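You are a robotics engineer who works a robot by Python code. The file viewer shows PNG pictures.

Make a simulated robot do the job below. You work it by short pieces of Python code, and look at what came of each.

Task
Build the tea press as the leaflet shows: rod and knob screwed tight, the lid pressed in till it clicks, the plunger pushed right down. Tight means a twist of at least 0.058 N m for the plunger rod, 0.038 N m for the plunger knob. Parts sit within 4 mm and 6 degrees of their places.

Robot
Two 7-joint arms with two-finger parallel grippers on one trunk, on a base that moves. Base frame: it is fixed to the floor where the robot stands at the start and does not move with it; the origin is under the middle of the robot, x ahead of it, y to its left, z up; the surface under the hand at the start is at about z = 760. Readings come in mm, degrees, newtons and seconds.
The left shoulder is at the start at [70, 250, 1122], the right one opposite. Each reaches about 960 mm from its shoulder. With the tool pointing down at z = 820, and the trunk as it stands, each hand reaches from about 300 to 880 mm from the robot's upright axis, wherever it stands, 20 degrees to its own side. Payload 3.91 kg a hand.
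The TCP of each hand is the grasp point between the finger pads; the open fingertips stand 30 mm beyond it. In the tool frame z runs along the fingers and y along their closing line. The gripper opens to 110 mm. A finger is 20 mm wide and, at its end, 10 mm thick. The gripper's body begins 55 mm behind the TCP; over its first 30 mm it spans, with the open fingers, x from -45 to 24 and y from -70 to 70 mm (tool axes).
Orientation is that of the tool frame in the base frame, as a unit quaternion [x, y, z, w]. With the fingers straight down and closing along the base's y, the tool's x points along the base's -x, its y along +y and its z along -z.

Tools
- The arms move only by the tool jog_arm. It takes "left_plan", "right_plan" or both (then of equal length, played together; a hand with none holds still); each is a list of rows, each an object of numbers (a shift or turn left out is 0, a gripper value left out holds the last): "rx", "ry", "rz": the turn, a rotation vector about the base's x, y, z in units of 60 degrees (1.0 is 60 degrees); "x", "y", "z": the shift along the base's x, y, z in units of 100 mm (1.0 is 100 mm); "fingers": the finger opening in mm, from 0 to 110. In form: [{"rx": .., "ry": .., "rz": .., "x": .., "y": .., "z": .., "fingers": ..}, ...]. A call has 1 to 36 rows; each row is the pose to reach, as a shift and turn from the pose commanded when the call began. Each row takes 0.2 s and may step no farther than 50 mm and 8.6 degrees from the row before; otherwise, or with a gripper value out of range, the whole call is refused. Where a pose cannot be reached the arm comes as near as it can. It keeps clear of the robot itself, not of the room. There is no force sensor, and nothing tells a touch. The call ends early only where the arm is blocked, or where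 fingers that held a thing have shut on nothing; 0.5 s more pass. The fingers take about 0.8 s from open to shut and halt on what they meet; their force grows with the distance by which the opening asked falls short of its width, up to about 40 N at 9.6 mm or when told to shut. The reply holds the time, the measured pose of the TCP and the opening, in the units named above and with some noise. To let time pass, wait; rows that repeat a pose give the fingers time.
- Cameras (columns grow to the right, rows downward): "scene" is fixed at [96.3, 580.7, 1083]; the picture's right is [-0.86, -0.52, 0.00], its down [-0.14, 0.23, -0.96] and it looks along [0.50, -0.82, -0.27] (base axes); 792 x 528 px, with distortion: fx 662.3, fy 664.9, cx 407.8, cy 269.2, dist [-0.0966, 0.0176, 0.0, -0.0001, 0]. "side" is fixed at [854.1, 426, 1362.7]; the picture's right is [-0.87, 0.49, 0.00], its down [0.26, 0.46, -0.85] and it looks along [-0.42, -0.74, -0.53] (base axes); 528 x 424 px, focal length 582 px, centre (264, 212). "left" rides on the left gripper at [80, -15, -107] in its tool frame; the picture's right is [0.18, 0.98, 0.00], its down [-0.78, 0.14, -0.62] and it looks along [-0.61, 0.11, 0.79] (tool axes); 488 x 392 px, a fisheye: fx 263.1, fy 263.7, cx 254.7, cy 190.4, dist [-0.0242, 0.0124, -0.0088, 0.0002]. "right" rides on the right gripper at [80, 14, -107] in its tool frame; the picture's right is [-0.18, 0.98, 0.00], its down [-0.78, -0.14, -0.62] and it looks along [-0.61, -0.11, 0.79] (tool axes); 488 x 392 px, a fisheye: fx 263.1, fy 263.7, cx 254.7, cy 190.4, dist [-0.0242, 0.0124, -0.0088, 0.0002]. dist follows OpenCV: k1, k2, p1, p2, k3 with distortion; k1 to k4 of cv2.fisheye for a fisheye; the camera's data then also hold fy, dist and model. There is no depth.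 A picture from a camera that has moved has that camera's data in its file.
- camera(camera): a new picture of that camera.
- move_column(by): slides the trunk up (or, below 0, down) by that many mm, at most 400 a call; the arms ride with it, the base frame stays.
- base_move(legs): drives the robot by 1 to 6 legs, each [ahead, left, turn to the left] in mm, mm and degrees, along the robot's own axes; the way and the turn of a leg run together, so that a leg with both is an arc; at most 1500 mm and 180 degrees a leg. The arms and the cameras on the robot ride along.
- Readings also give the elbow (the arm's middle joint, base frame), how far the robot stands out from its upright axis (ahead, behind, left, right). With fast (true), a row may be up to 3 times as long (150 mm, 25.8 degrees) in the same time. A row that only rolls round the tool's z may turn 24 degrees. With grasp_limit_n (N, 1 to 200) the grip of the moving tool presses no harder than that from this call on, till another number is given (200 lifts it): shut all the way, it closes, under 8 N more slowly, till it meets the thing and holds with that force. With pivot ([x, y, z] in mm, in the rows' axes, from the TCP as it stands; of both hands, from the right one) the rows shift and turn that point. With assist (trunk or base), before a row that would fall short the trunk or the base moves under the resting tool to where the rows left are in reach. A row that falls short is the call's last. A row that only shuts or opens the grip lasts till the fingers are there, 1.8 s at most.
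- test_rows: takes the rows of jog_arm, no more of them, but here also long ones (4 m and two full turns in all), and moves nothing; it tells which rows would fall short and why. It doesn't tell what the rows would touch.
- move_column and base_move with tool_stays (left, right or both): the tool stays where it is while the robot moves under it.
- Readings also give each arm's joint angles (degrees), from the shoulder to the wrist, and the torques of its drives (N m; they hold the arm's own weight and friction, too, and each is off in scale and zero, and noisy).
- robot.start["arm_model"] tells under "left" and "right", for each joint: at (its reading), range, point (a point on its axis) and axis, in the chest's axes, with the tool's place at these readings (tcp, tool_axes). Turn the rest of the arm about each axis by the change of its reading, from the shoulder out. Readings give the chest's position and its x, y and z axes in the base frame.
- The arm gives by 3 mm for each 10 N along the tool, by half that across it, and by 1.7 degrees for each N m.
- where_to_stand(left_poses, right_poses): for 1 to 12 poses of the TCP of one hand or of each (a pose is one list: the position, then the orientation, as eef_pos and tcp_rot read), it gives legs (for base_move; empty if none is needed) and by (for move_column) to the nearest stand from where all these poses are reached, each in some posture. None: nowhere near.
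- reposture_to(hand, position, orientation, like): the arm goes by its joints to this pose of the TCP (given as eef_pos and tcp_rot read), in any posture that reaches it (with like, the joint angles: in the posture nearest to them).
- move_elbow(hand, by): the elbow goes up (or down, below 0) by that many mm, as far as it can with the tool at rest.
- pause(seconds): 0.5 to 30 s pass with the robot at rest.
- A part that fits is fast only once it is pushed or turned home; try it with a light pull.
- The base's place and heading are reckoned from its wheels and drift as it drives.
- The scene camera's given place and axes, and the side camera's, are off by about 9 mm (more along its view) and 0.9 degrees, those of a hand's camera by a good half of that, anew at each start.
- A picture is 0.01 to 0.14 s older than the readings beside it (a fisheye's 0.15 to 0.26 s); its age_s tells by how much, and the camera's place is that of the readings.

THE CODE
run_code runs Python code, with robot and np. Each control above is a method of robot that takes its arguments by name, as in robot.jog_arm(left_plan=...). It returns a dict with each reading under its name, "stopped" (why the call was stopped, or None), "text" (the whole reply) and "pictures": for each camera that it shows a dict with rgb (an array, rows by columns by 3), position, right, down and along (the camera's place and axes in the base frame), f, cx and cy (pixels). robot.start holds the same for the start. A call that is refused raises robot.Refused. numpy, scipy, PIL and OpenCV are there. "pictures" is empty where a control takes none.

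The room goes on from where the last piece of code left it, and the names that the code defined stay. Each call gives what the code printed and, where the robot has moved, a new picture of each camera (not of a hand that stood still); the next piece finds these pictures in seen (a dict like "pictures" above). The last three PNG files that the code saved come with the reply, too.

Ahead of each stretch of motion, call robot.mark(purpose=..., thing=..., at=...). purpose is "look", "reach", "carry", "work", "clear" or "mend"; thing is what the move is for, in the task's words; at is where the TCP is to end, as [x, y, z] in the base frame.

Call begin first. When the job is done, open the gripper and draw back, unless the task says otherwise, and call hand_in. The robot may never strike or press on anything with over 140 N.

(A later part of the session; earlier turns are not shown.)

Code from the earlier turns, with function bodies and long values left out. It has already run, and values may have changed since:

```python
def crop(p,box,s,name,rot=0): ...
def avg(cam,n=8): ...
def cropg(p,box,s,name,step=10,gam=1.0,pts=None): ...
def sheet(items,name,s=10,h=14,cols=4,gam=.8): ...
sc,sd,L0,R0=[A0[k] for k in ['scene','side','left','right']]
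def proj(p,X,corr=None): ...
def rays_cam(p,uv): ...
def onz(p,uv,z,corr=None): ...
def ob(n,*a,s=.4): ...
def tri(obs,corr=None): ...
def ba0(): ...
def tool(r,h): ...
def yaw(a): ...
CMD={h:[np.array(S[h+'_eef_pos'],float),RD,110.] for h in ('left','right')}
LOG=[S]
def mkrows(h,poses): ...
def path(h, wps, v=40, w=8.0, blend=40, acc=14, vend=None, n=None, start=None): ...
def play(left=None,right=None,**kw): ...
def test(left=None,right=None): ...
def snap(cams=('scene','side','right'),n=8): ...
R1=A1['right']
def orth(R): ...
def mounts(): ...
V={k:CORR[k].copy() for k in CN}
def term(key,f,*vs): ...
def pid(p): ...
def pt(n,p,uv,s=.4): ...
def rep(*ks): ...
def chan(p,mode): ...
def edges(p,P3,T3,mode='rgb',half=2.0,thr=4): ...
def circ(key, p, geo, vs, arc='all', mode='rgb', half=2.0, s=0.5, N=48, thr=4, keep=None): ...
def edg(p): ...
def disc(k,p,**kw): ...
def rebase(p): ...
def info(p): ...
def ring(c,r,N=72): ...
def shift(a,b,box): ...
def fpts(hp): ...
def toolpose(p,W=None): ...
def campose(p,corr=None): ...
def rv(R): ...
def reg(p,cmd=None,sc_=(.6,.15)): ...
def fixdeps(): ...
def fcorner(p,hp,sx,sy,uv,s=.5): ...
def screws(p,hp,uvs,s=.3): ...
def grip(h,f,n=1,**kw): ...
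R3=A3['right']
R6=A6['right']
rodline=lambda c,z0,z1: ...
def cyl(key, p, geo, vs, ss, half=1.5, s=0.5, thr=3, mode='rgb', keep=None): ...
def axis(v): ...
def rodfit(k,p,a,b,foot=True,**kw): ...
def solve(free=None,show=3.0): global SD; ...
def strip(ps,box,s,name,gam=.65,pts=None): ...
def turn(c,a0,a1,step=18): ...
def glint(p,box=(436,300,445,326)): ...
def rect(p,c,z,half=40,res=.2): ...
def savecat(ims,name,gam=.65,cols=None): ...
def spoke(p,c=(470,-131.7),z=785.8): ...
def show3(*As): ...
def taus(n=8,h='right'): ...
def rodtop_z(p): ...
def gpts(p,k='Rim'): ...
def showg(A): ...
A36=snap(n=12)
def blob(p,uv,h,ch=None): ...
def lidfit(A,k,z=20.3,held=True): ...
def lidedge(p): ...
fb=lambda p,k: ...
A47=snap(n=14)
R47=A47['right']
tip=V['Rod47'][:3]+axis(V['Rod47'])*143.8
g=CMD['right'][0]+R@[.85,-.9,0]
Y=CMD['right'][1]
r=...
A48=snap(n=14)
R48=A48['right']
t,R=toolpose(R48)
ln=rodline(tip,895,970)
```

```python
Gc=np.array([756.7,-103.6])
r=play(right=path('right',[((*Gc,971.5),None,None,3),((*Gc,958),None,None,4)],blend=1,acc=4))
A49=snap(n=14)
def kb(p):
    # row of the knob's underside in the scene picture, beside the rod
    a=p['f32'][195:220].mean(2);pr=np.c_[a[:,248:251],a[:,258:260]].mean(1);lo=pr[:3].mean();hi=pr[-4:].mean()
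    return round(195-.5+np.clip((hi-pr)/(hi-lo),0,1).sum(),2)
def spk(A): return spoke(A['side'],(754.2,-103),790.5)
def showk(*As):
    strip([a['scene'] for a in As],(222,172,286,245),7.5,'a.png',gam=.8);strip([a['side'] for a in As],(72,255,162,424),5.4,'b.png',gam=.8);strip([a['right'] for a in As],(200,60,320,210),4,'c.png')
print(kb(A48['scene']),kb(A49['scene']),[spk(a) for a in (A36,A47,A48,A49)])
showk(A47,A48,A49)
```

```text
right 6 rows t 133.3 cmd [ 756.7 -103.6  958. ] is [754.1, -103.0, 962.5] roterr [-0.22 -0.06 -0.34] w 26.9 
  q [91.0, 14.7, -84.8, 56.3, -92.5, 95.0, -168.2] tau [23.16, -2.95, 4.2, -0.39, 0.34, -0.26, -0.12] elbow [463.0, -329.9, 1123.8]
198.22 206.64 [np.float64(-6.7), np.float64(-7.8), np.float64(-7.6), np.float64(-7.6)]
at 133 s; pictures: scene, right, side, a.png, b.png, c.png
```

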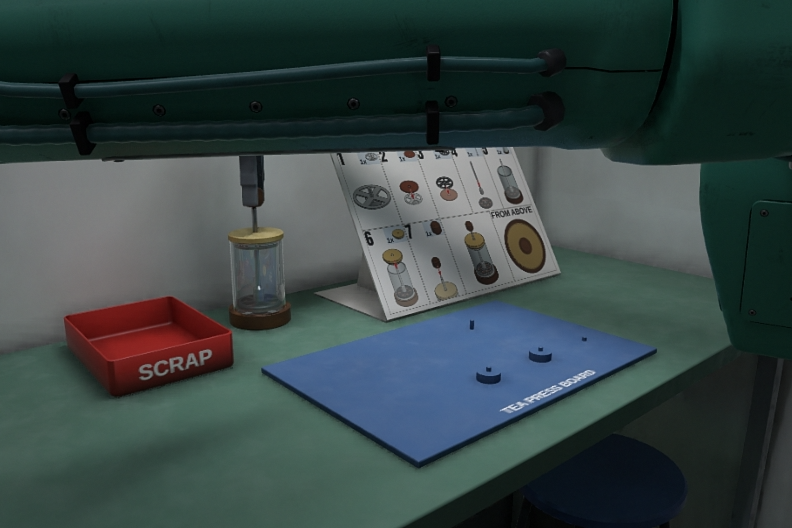

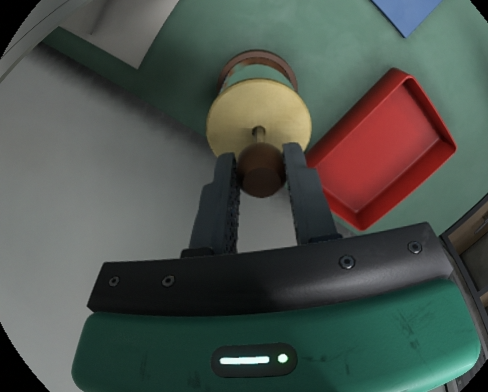

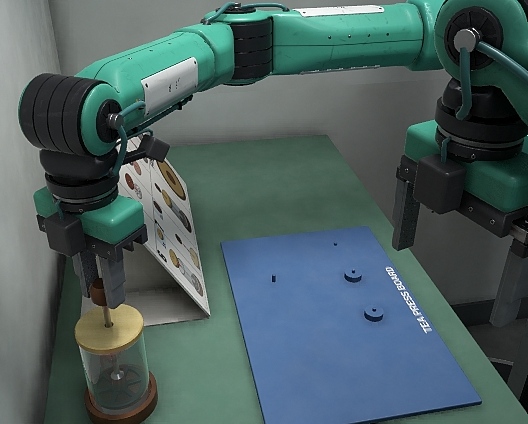

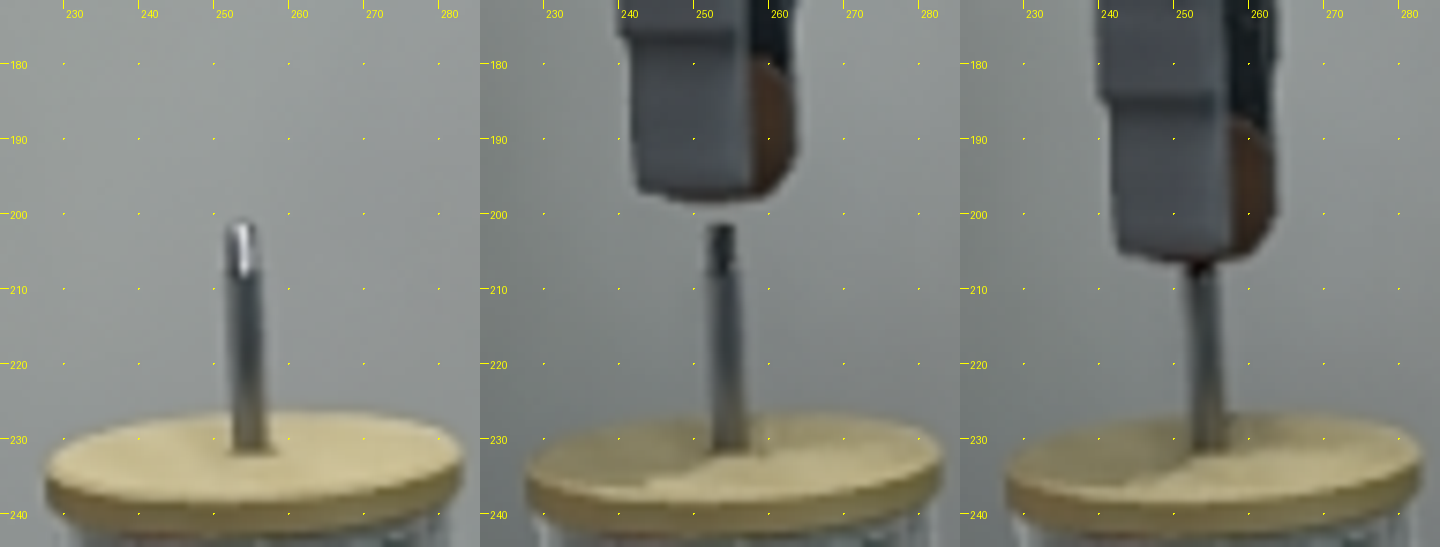

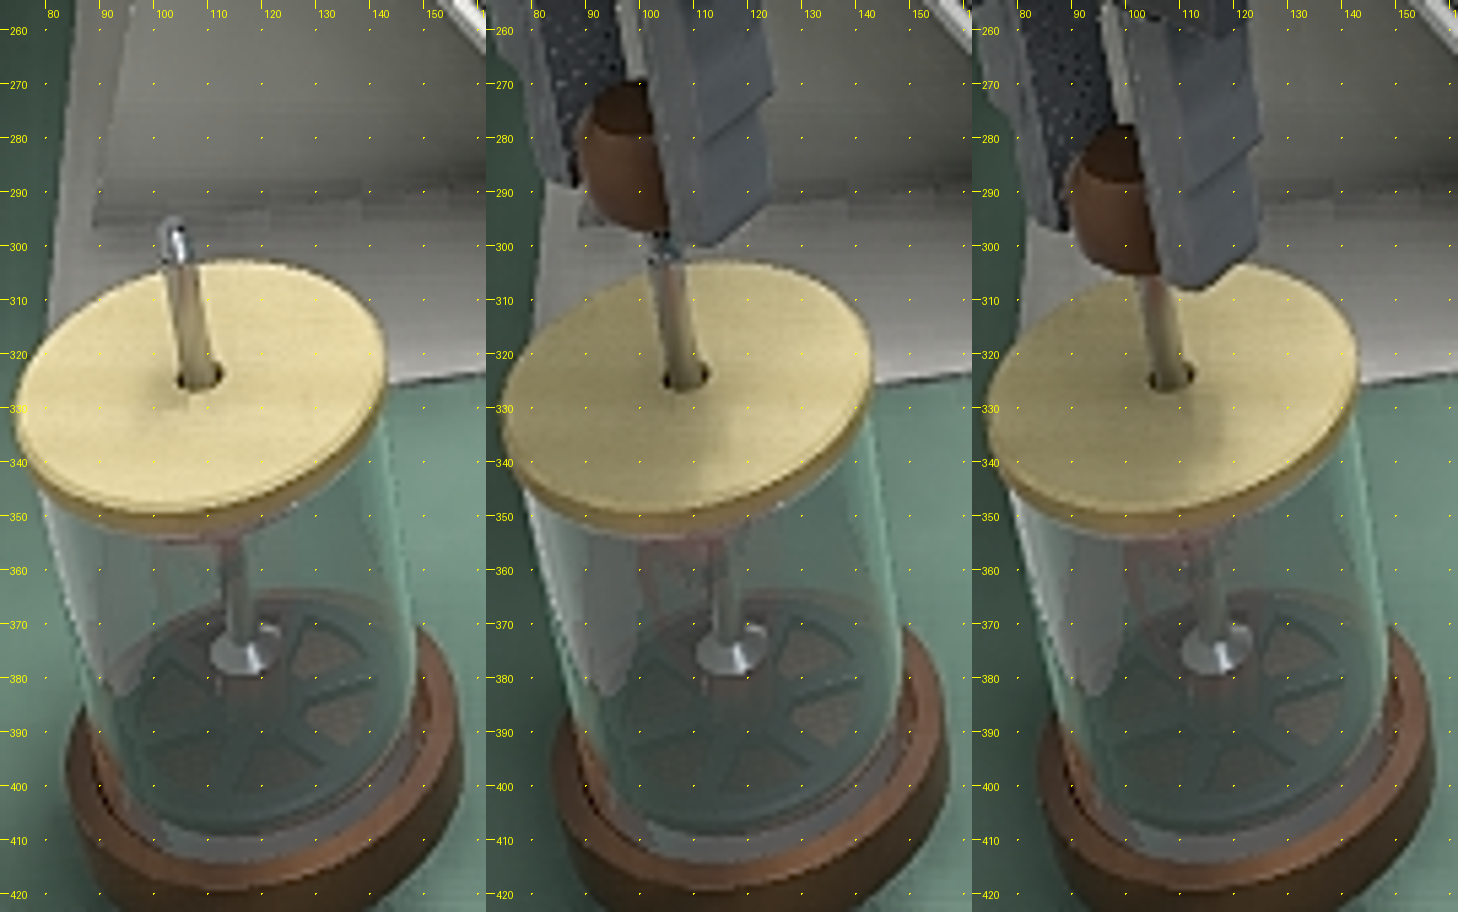

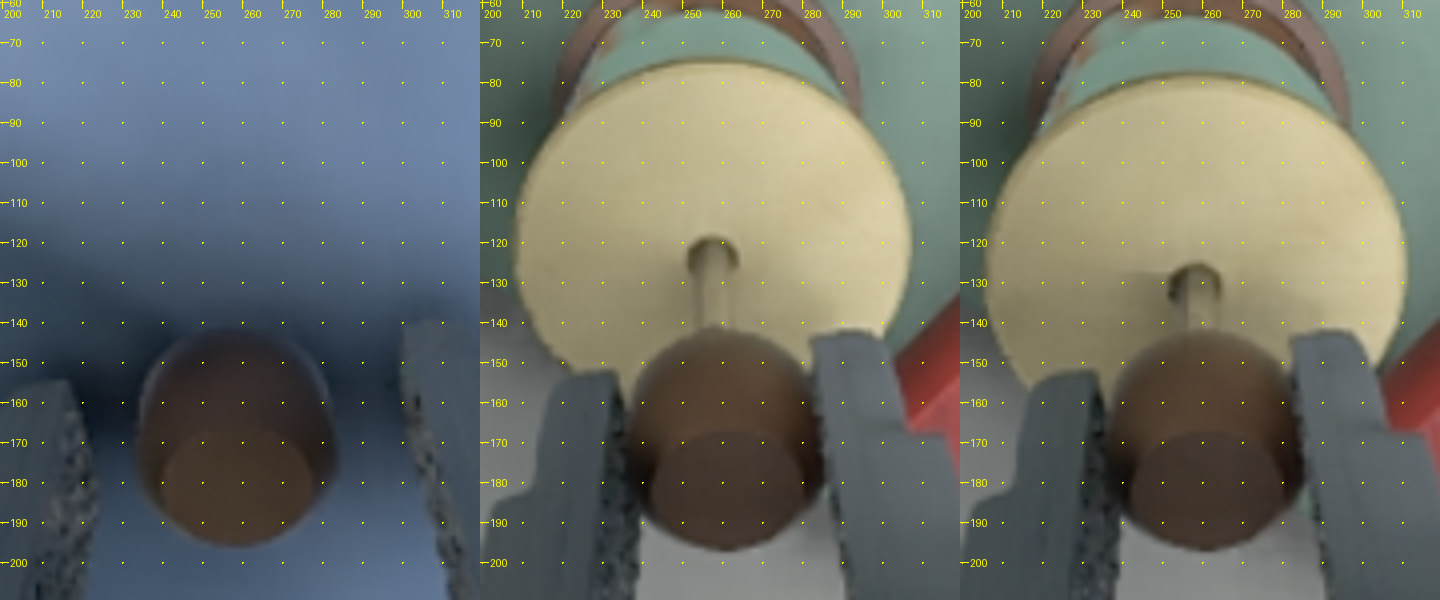

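```python
print(CMD['right'][0], CMD['right'][1].as_quat(), CMD['right'][2])
A50=snap(n=3)
print(kb(A50['scene']), spk(A50))
showk(A48,A49,A50)
```

```text
[ 756.7 -103.6  958. ] [-0.26  0.97  0.    0.  ] 0
206.64 -7.8
at 133 s; pictures: a.png, b.png, c.png
```

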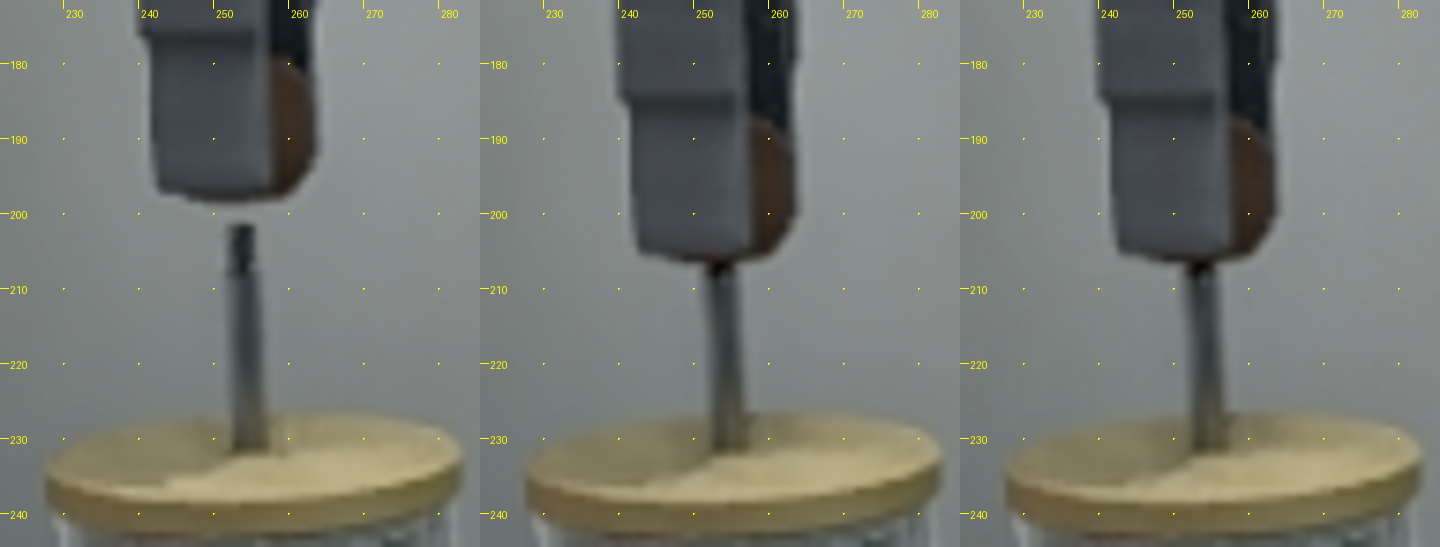

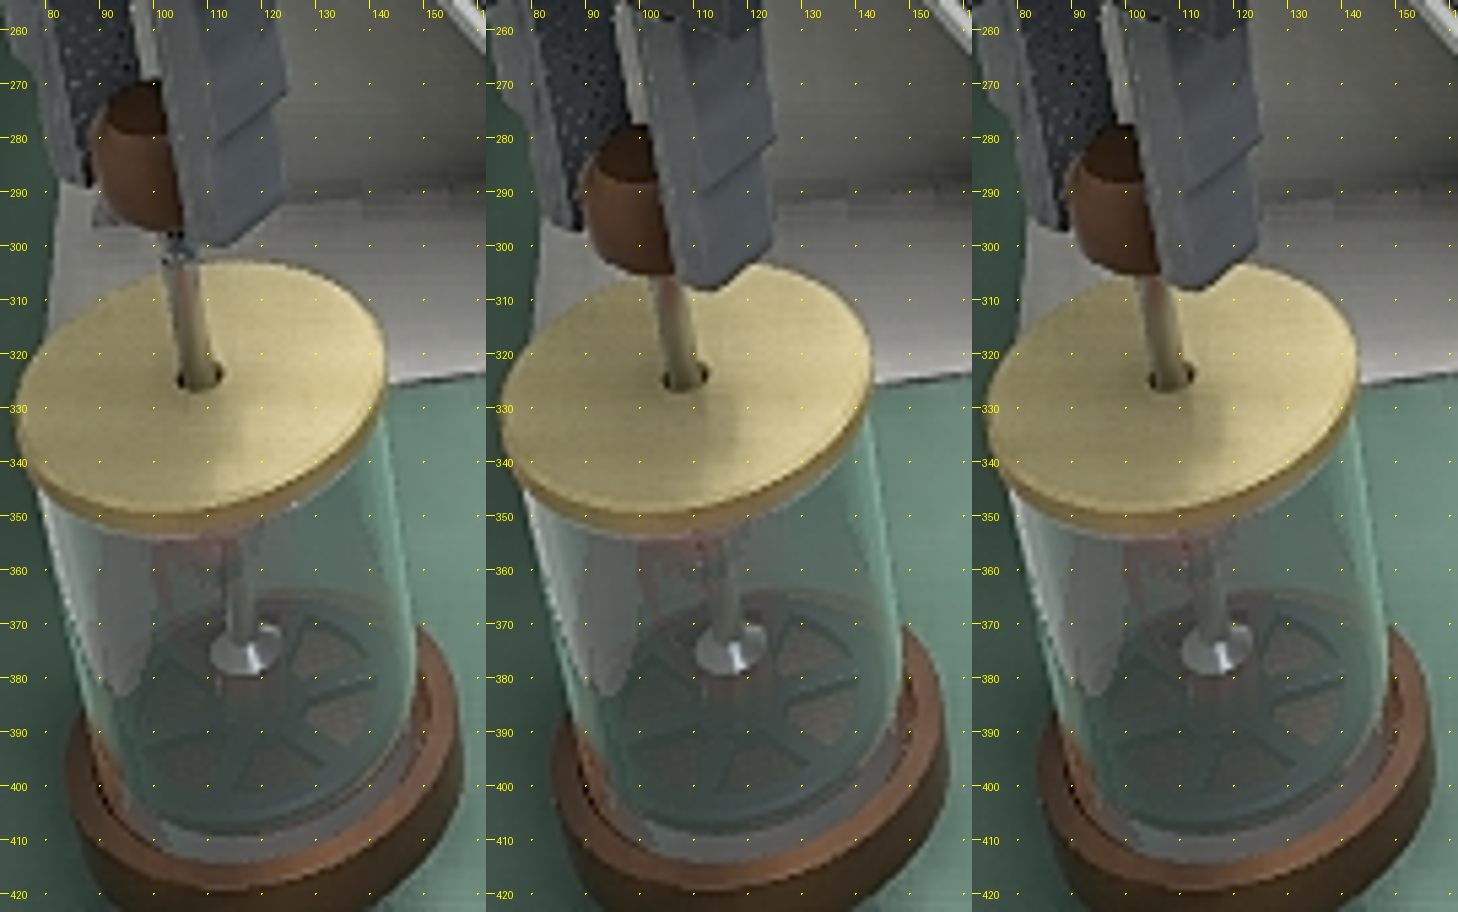

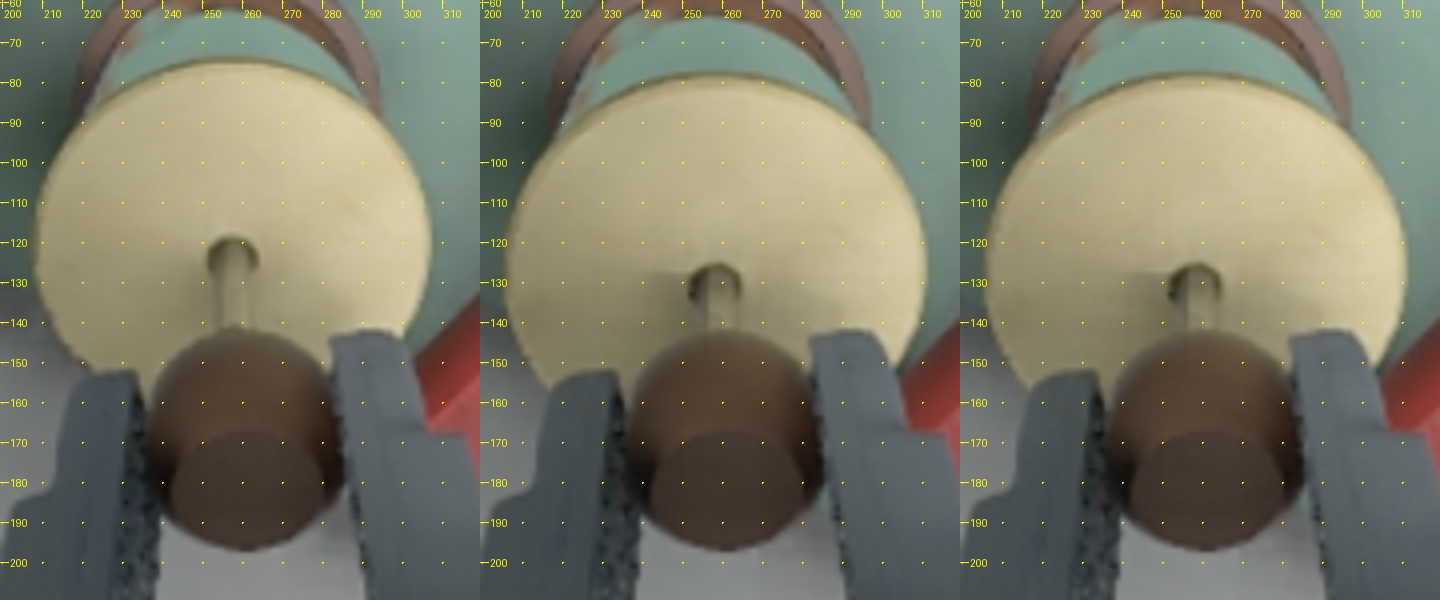

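```python
c=np.array([756.6,-104.0,958.0])
robot.mark(purpose='work',thing='plunger knob',at=c.tolist())
r=play(right=[(c,yaw(24),None)]+turn(c,24,-140,18))
A51=snap(n=6)
print(kb(A51['scene']), spk(A51), lidedge(A51['scene']))
showk(A50,A51)
```

```text
right 11 rows t 136.0 cmd [ 756.6 -104.   958. ] is [755.3, -102.1, 961.3] roterr [-0.1  -0.4   0.24] w 26.9 
  q [90.2, 15.0, -83.0, 57.1, -94.2, 95.6, 1.7] tau [23.8, -1.48, 4.58, -0.78, 0.35, -0.09, -0.03] elbow [463.3, -334.1, 1115.7]
206.82 -7.7 (np.float64(238.45), np.float64(249.3))
at 136 s; pictures: scene, right, side, a.png, b.png, c.png
```

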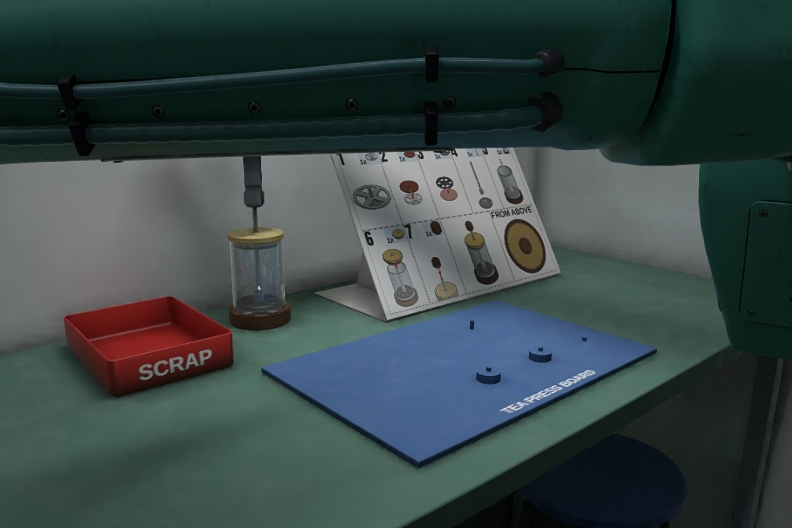

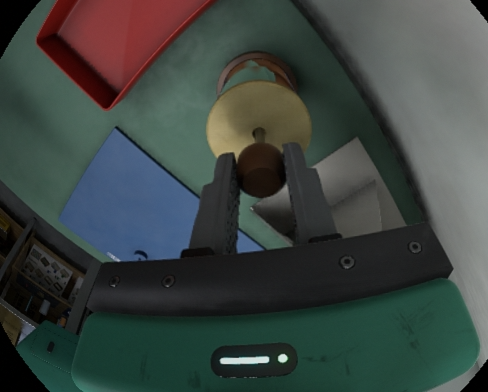

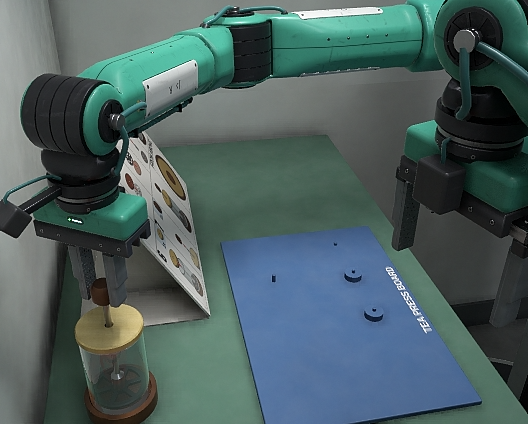

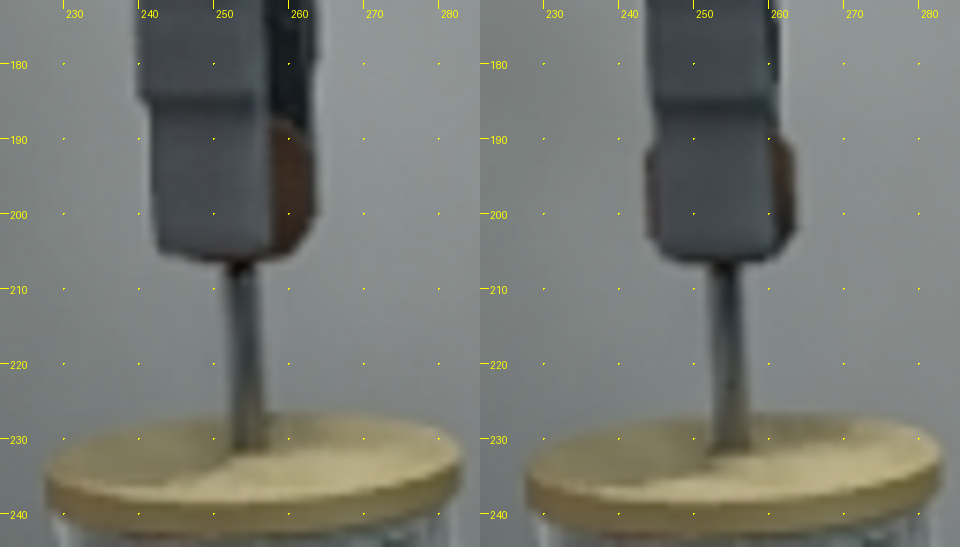

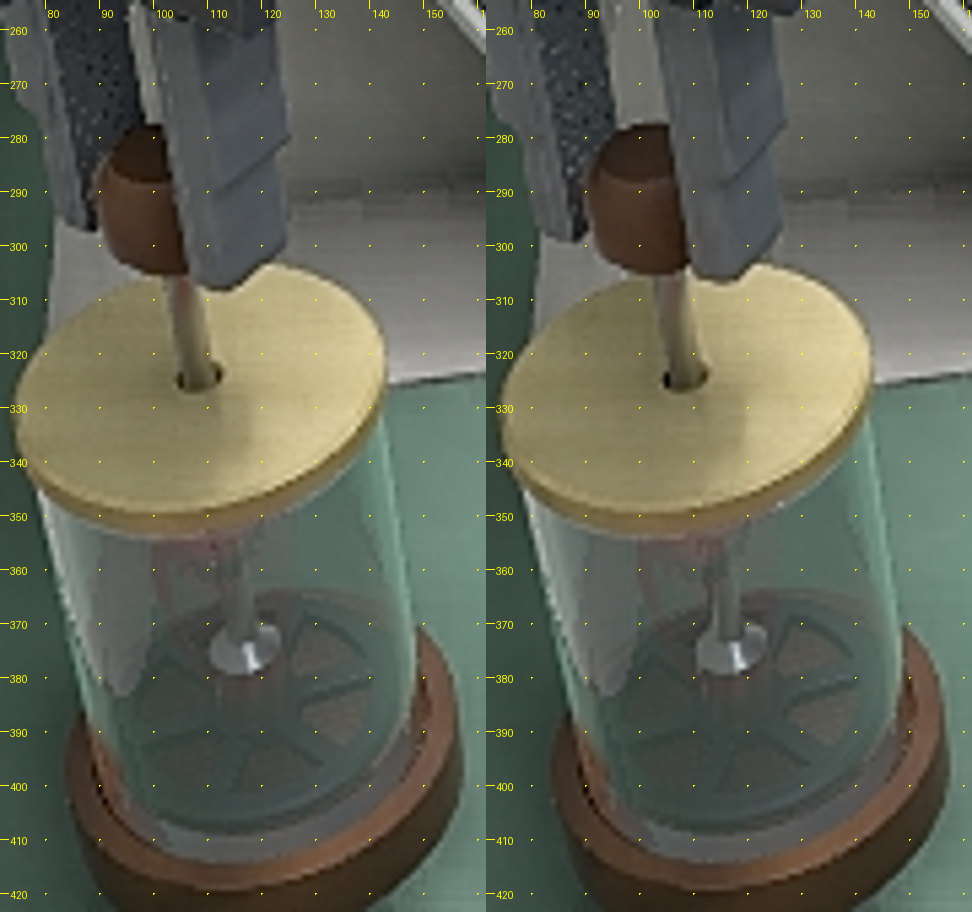

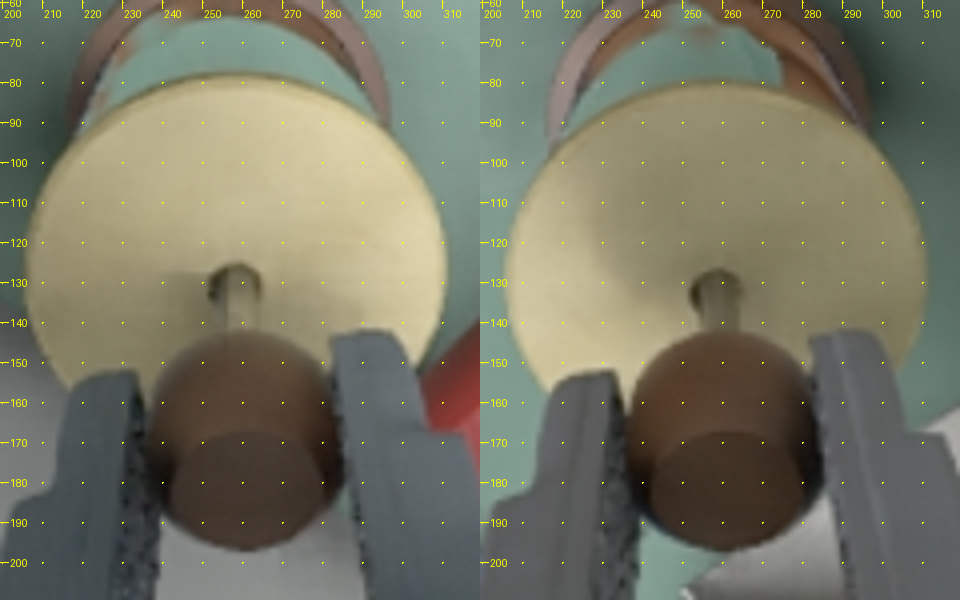

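```python
def kstroke(zg,push=5.5,a_from=-140,a_to=-140,op=38,step=20,pic=False):
    cg=np.array([756.6,-104.0,zg]); cp=cg-[0,0,push]
    robot.mark(purpose='work',thing='plunger knob',at=cp.tolist())
    play(right=[(cg,yaw(a_from),None),(cg,yaw(a_from),op)]+turn(cg,a_from,30,23.9)+[(cg,yaw(30),0)])
    B=snap(n=6)
    print('  gripped: kb',kb(B['scene']),'spk',spk(B))
    play(right=[(cp,yaw(26),None)]+turn(cp,26,a_to,step))
    A=snap(n=6)
    print('  turned: kb',kb(A['scene']),'spk',spk(A),lidedge(A['scene']))
    return B,A
B52,A52=kstroke(963.0)
showk(A50,B52,A52)
```

```text
right 11 rows t 139.3 cmd [ 756.6 -104.   963. ] is [755.9, -103.4, 962.2] roterr [-0.25  0.05  0.13] w 27.0 
  q [91.2, 14.8, -85.2, 56.5, -92.1, 94.9, -168.5] tau [30.56, -1.13, 7.66, -0.59, 0.27, 0.03, -0.09] elbow [460.5, -335.3, 1124.9]
  gripped: kb 206.71 spk -7.8
right 10 rows t 141.6 cmd [ 756.6 -104.   957.5] is [755.7, -103.0, 960.9] roterr [-0.15  0.07  0.13] w 27.0 
  q [90.4, 14.7, -83.7, 56.2, -93.4, 95.6, 1.2] tau [25.63, -1.65, 5.86, -0.69, -0.14, -0.31, -0.02] elbow [462.7, -335.6, 1120.1]
  turned: kb 206.98 spk -7.6 (np.float64(238.4), np.float64(249.35))
at 142 s; pictures: scene, side, a.png, b.png, c.png
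```

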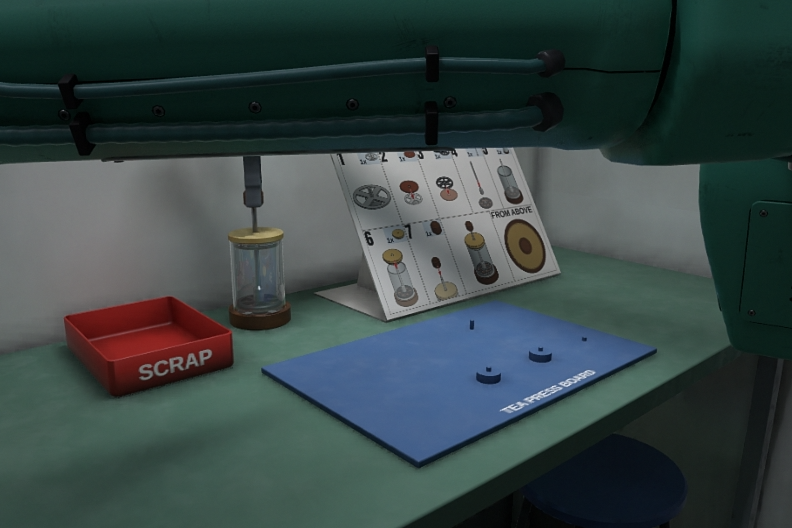

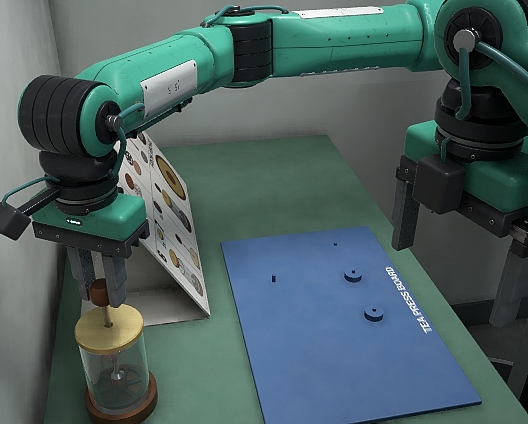

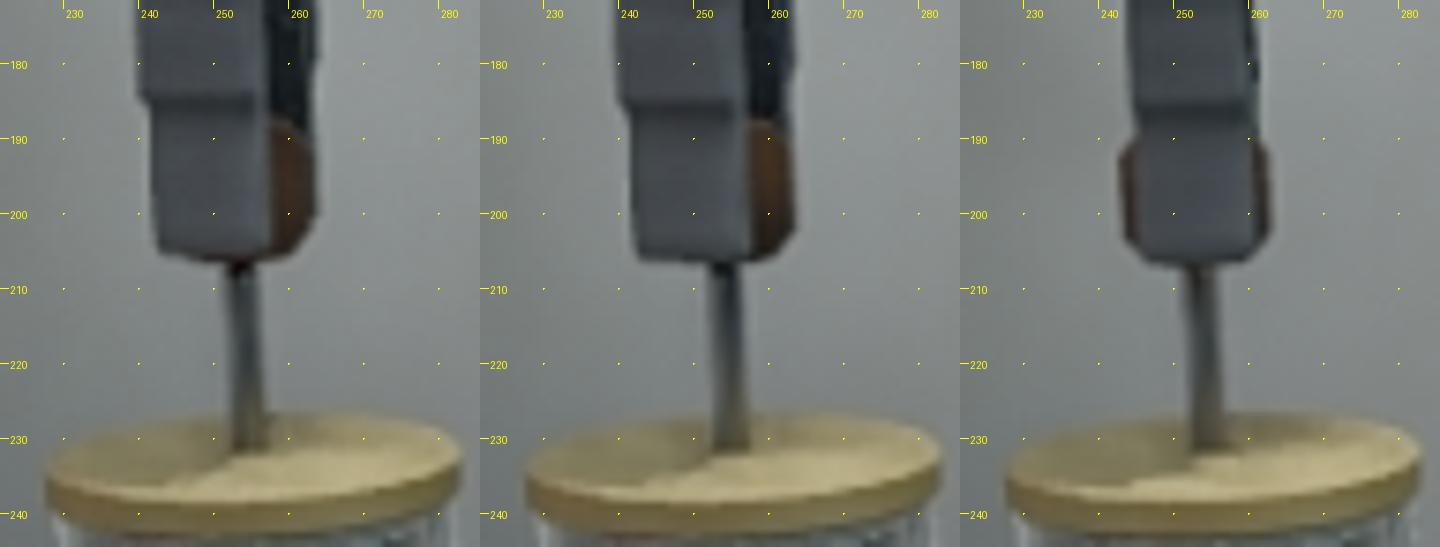

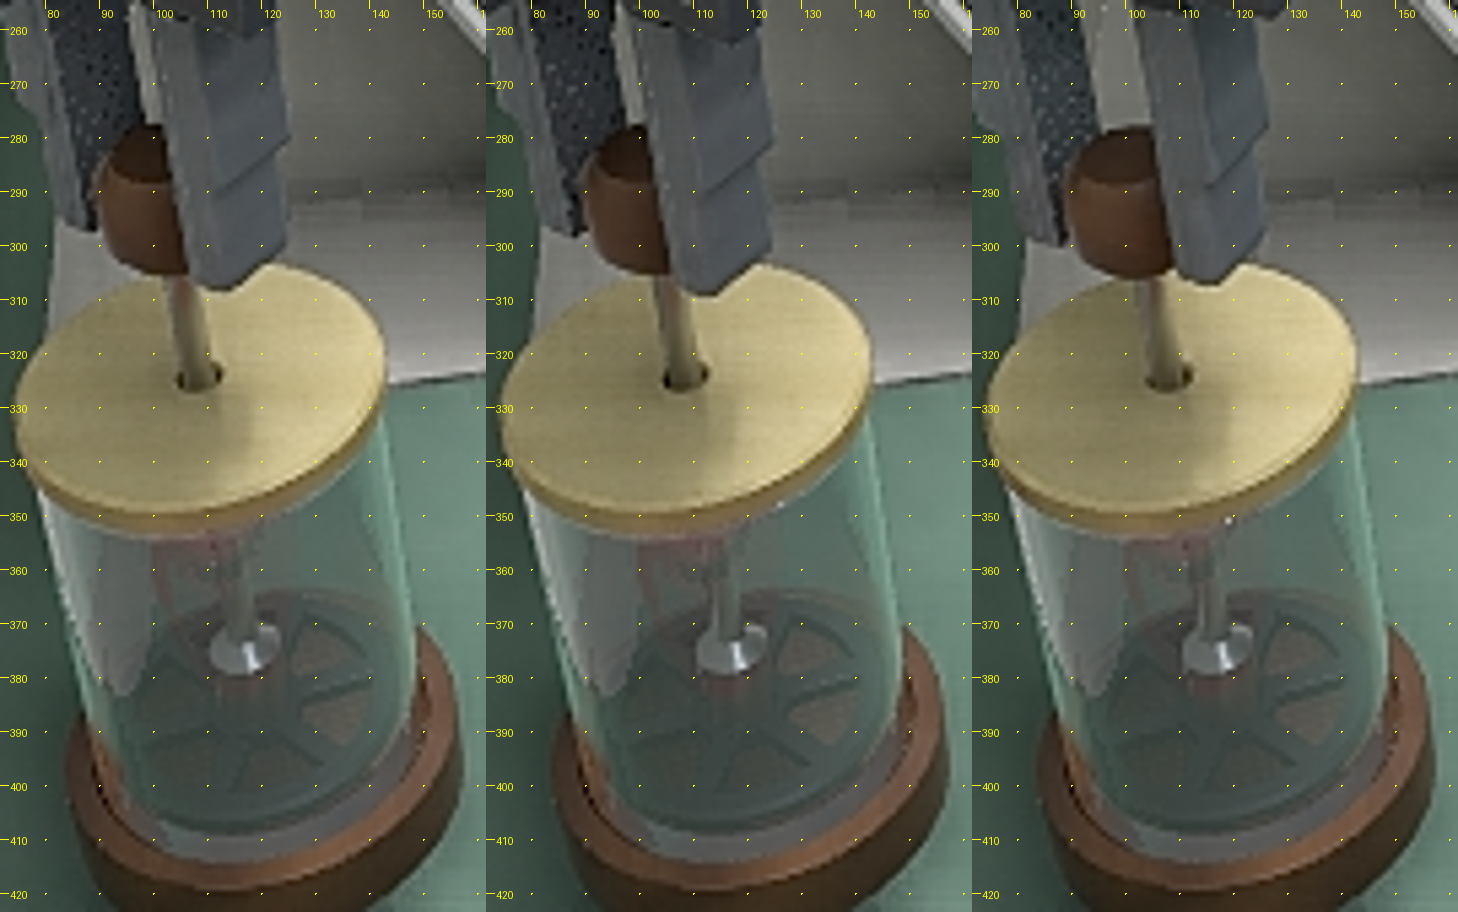

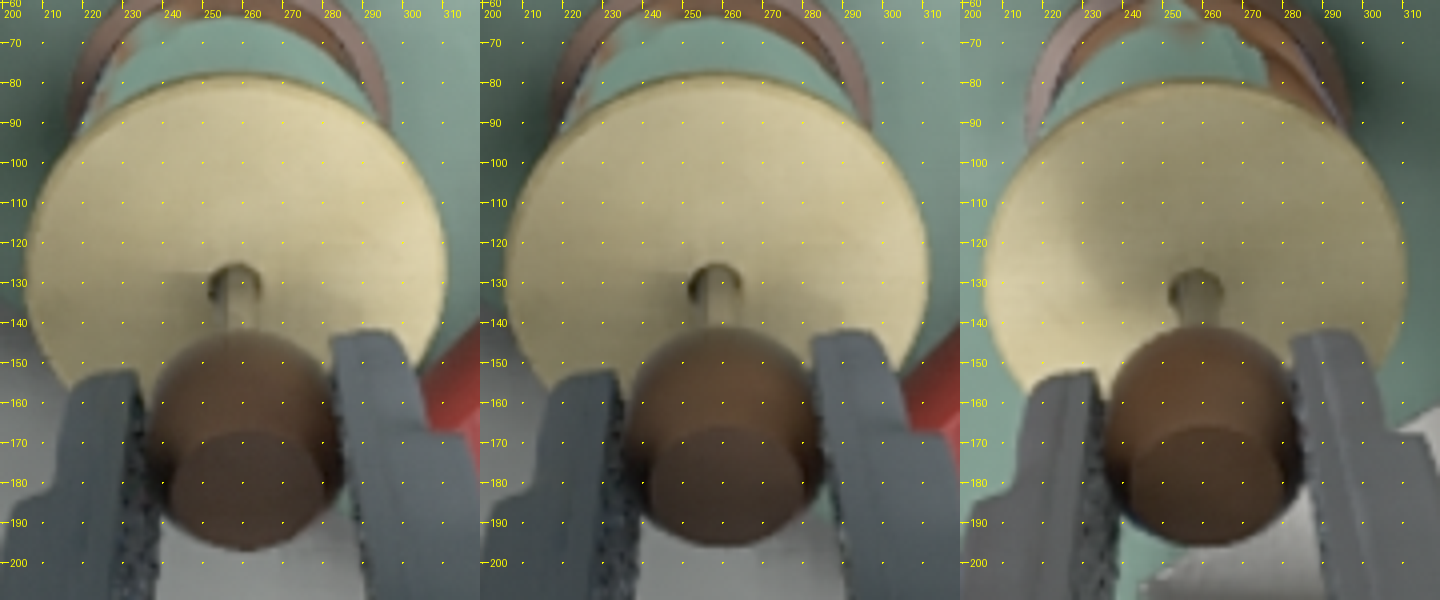

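```python
KS=[]
zg=963.0
for i in range(3):
    zg-=0.35
    B,A=kstroke(zg,push=6)
    KS.append((B,A))
    if abs((spk(A)+7.7+30)%60-30)>2 or LOG[-1]['stopped']: break
showk(A52,KS[-1][0],KS[-1][1])
```

```text
right 11 rows t 144.7 cmd [ 756.6  -104.    962.65] is [758.1, -103.6, 962.1] roterr [0.05 0.25 0.02] w 26.6 
  q [91.3, 14.7, -85.5, 56.1, -91.6, 94.7, -168.8] tau [30.49, -1.42, 7.43, -0.87, 0.13, 0.04, -0.03] elbow [462.7, -334.7, 1125.2]
  gripped: kb 206.89 spk -7.3
right 10 rows t 147.1 cmd [ 756.6  -104.    956.65] is [755.1, -103.6, 961.8] roterr [-0.15  0.07  0.24] w 26.6 
  q [90.6, 14.7, -84.2, 56.3, -93.0, 95.3, 1.2] tau [24.19, -1.42, 5.12, -1.14, 0.09, -0.45, -0.06] elbow [462.8, -334.1, 1122.9]
  turned: kb 207.47 spk -7.4 (np.float64(238.4), np.float64(249.35))
right 11 rows t 150.2 cmd [ 756.6 -104.   962.3] is [756.4, -102.6, 962.2] roterr [-0.03  0.11  0.13] w 26.6 
  q [91.5, 14.8, -85.7, 56.4, -91.5, 94.5, -168.6] tau [31.26, -1.79, 7.68, -0.12, 0.12, 0.02, -0.11] elbow [462.4, -335.1, 1128.7]
  gripped: kb 207.36 spk -7.7
right 10 rows t 152.6 cmd [ 756.6 -104.   956.3] is [754.2, -103.5, 962.0] roterr [ 0.04 -0.11  0.24] w 26.6 
  q [90.8, 14.9, -84.5, 56.7, -92.8, 94.9, 1.5] tau [23.0, -2.09, 4.12, -0.46, 0.21, -0.35, -0.03] elbow [462.0, -334.7, 1123.7]
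  turned: kb 207.78 spk -8.1 (np.float64(238.45), np.float64(249.35))
right 11 rows t 155.7 cmd [ 756.6  -104.    961.95] is [756.2, -104.4, 960.7] roterr [0.   0.   0.02] w 26.4 
  q [91.5, 15.0, -85.9, 56.6, -91.4, 94.4, -168.5] tau [30.66, -1.97, 7.38, -0.71, 0.12, 0.22, -0.08] elbow [457.6, -337.2, 1127.0]
  gripped: kb 207.45 spk -7.9
right 10 rows t 158.2 cmd [ 756.6  -104.    955.95] is [754.6, -103.4, 960.5] roterr [ 0.01 -0.36  0.24] w 26.4 
  q [90.8, 15.0, -84.7, 56.8, -92.7, 94.7, 1.5] tau [24.27, -1.02, 5.27, -0.09, 0.23, 0.0, -0.1] elbow [461.5, -331.2, 1123.2]
  turned: kb 208.13 spk -9.2 (np.float64(238.45), np.float64(249.35))
at 158 s; pictures: scene, side, a.png, b.png, c.png
```

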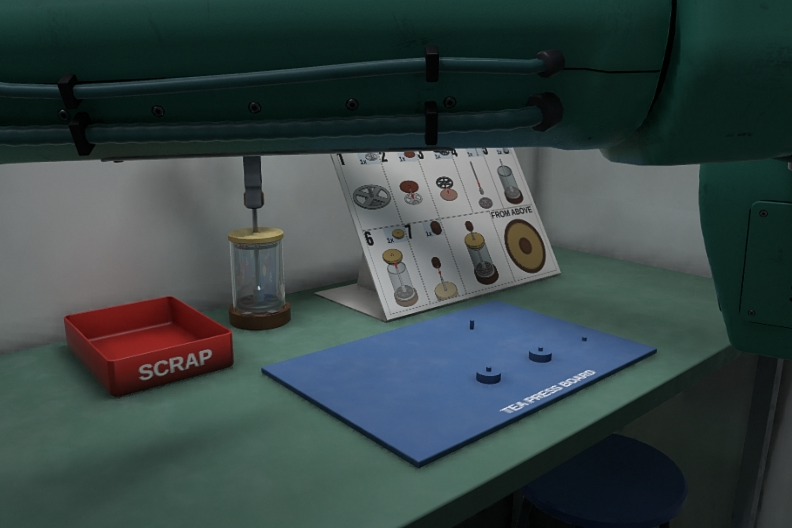

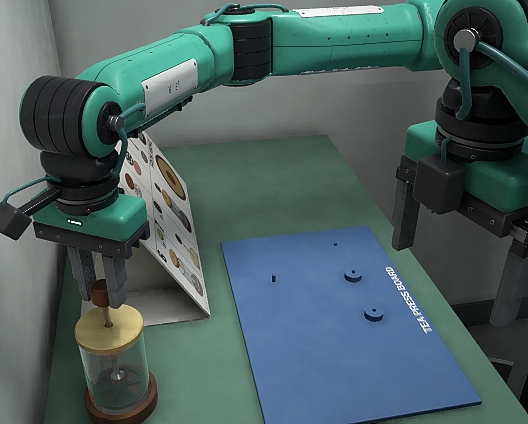

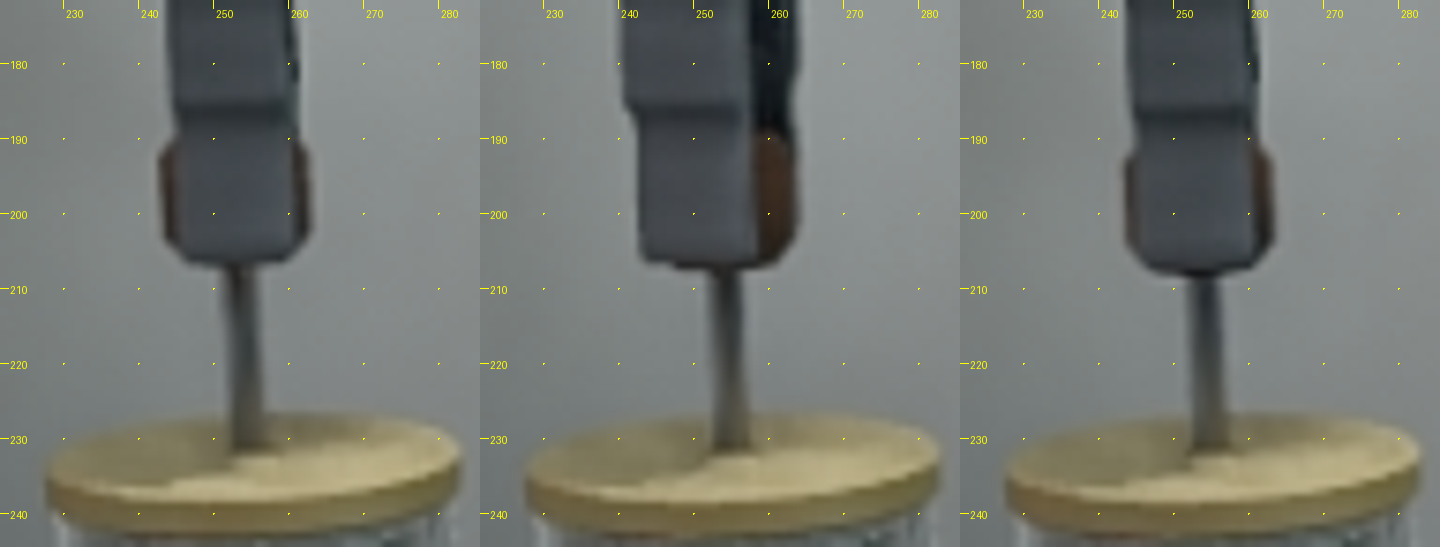

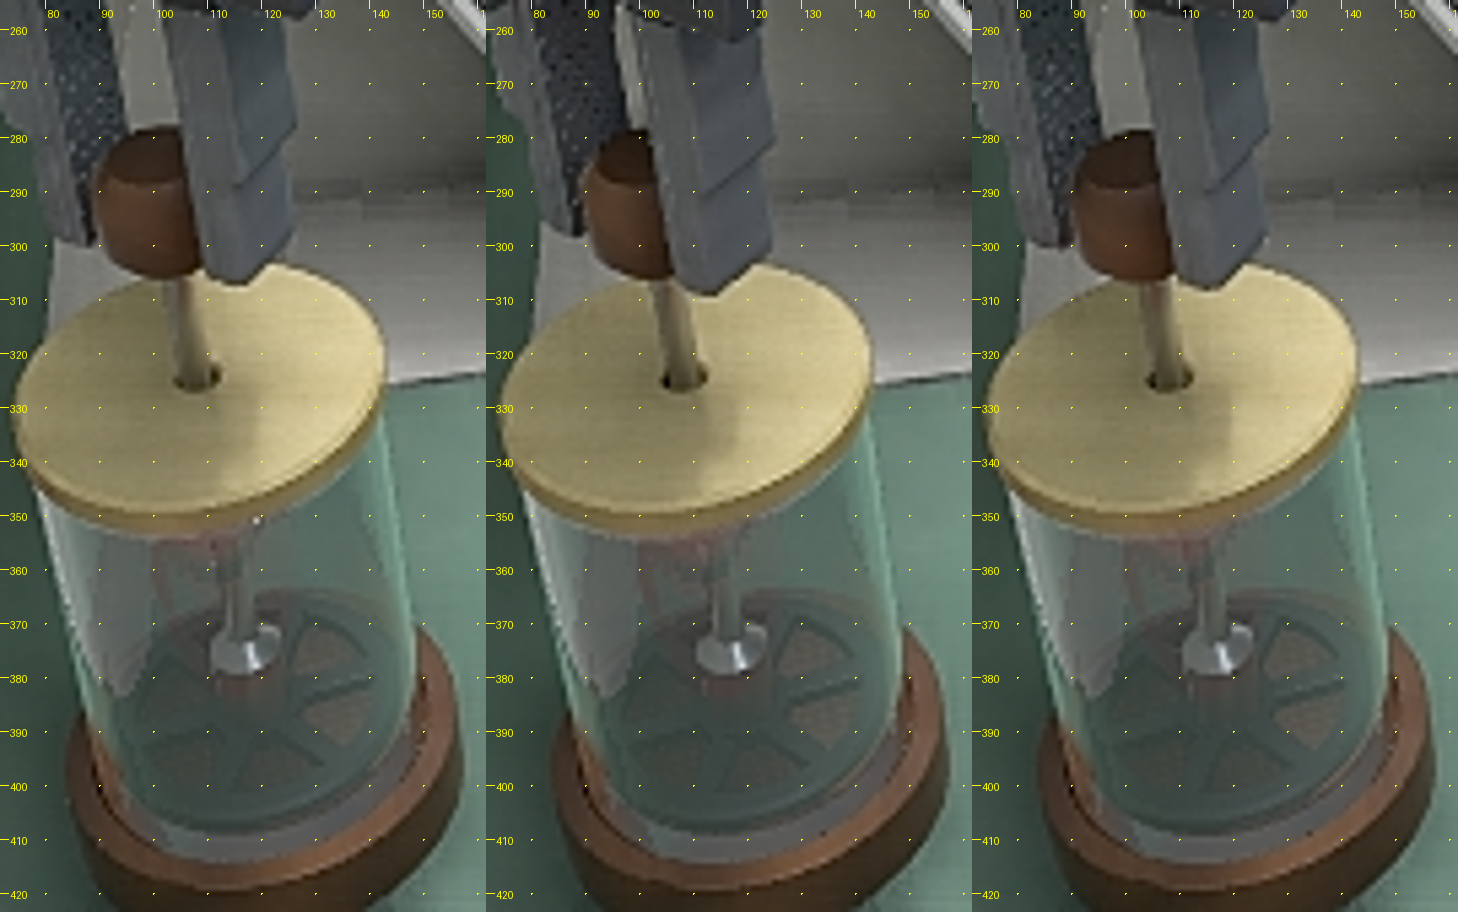

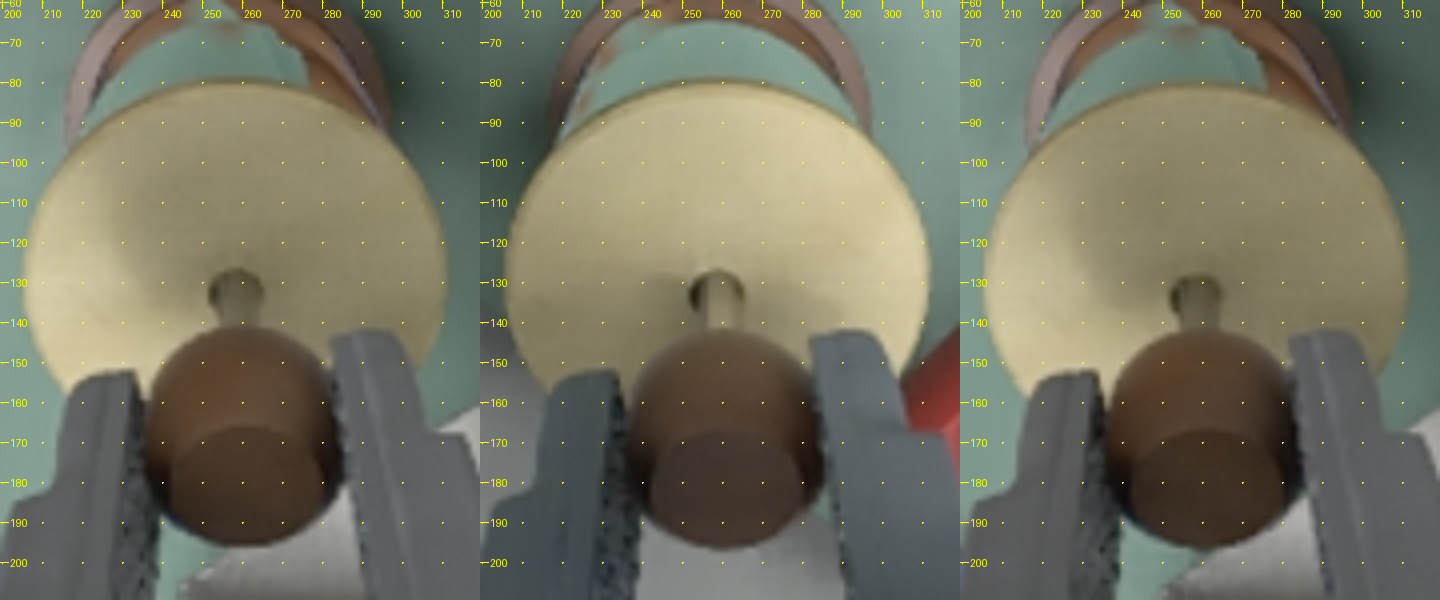

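```python
s0=spk(KS[-1][1]); k0=kb(KS[-1][1]['scene'])
for i in range(3):
    zg-=0.6
    B,A=kstroke(zg,push=7)
    KS.append((B,A))
    s1=spk(A);k1=kb(A['scene'])
    if abs((s1-s0+30)%60-30)>3 or k1-k0<0.15 or LOG[-1]['stopped']: break
    s0,k0=s1,k1
showk(KS[-2][1],KS[-1][0],KS[-1][1])
```

```text
right 11 rows t 161.4 cmd [ 756.6  -104.    961.35] is [754.6, -103.0, 960.7] roterr [0.08 0.14 0.13] w 27.0 
  q [91.5, 15.0, -86.0, 56.6, -91.2, 94.4, -168.5] tau [30.17, -1.88, 7.81, -0.36, 0.12, 0.15, -0.1] elbow [460.8, -336.0, 1128.1]
  gripped: kb 208.03 spk -8.9
right 10 rows t 163.7 cmd [ 756.6  -104.    954.35] is [754.7, -102.8, 959.6] roterr [-0.03 -0.25 -0.01] w 27.0 
  q [90.8, 15.0, -84.8, 56.8, -92.7, 94.5, 1.6] tau [23.14, -1.58, 4.45, -0.52, 0.24, 0.09, -0.11] elbow [462.3, -333.4, 1122.4]
  turned: kb 208.45 spk -9.8 (np.float64(238.45), np.float64(249.35))
right 11 rows t 166.8 cmd [ 756.6  -104.    960.75] is [755.5, -102.8, 960.3] roterr [-0.06  0.22 -0.09] w 26.5 
  q [91.5, 14.8, -86.0, 56.3, -91.2, 94.3, -168.5] tau [30.39, -1.73, 7.78, -0.54, 0.18, -0.01, -0.08] elbow [461.5, -331.6, 1129.0]
  gripped: kb 208.45 spk -9.4
right 10 rows t 169.3 cmd [ 756.6  -104.    953.75] is [755.1, -102.9, 958.8] roterr [ 0.01 -0.36  0.13] w 26.5 
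  q [90.2, 14.8, -83.5, 56.5, -93.8, 95.1, 1.4] tau [22.14, -1.92, 4.78, -1.44, 0.03, -0.5, -0.08] elbow [466.1, -335.3, 1118.9]
  turned: kb 208.52 spk 4.8 (np.float64(238.4), np.float64(249.35))
at 169 s; pictures: scene, side, a.png, b.png, c.png
```

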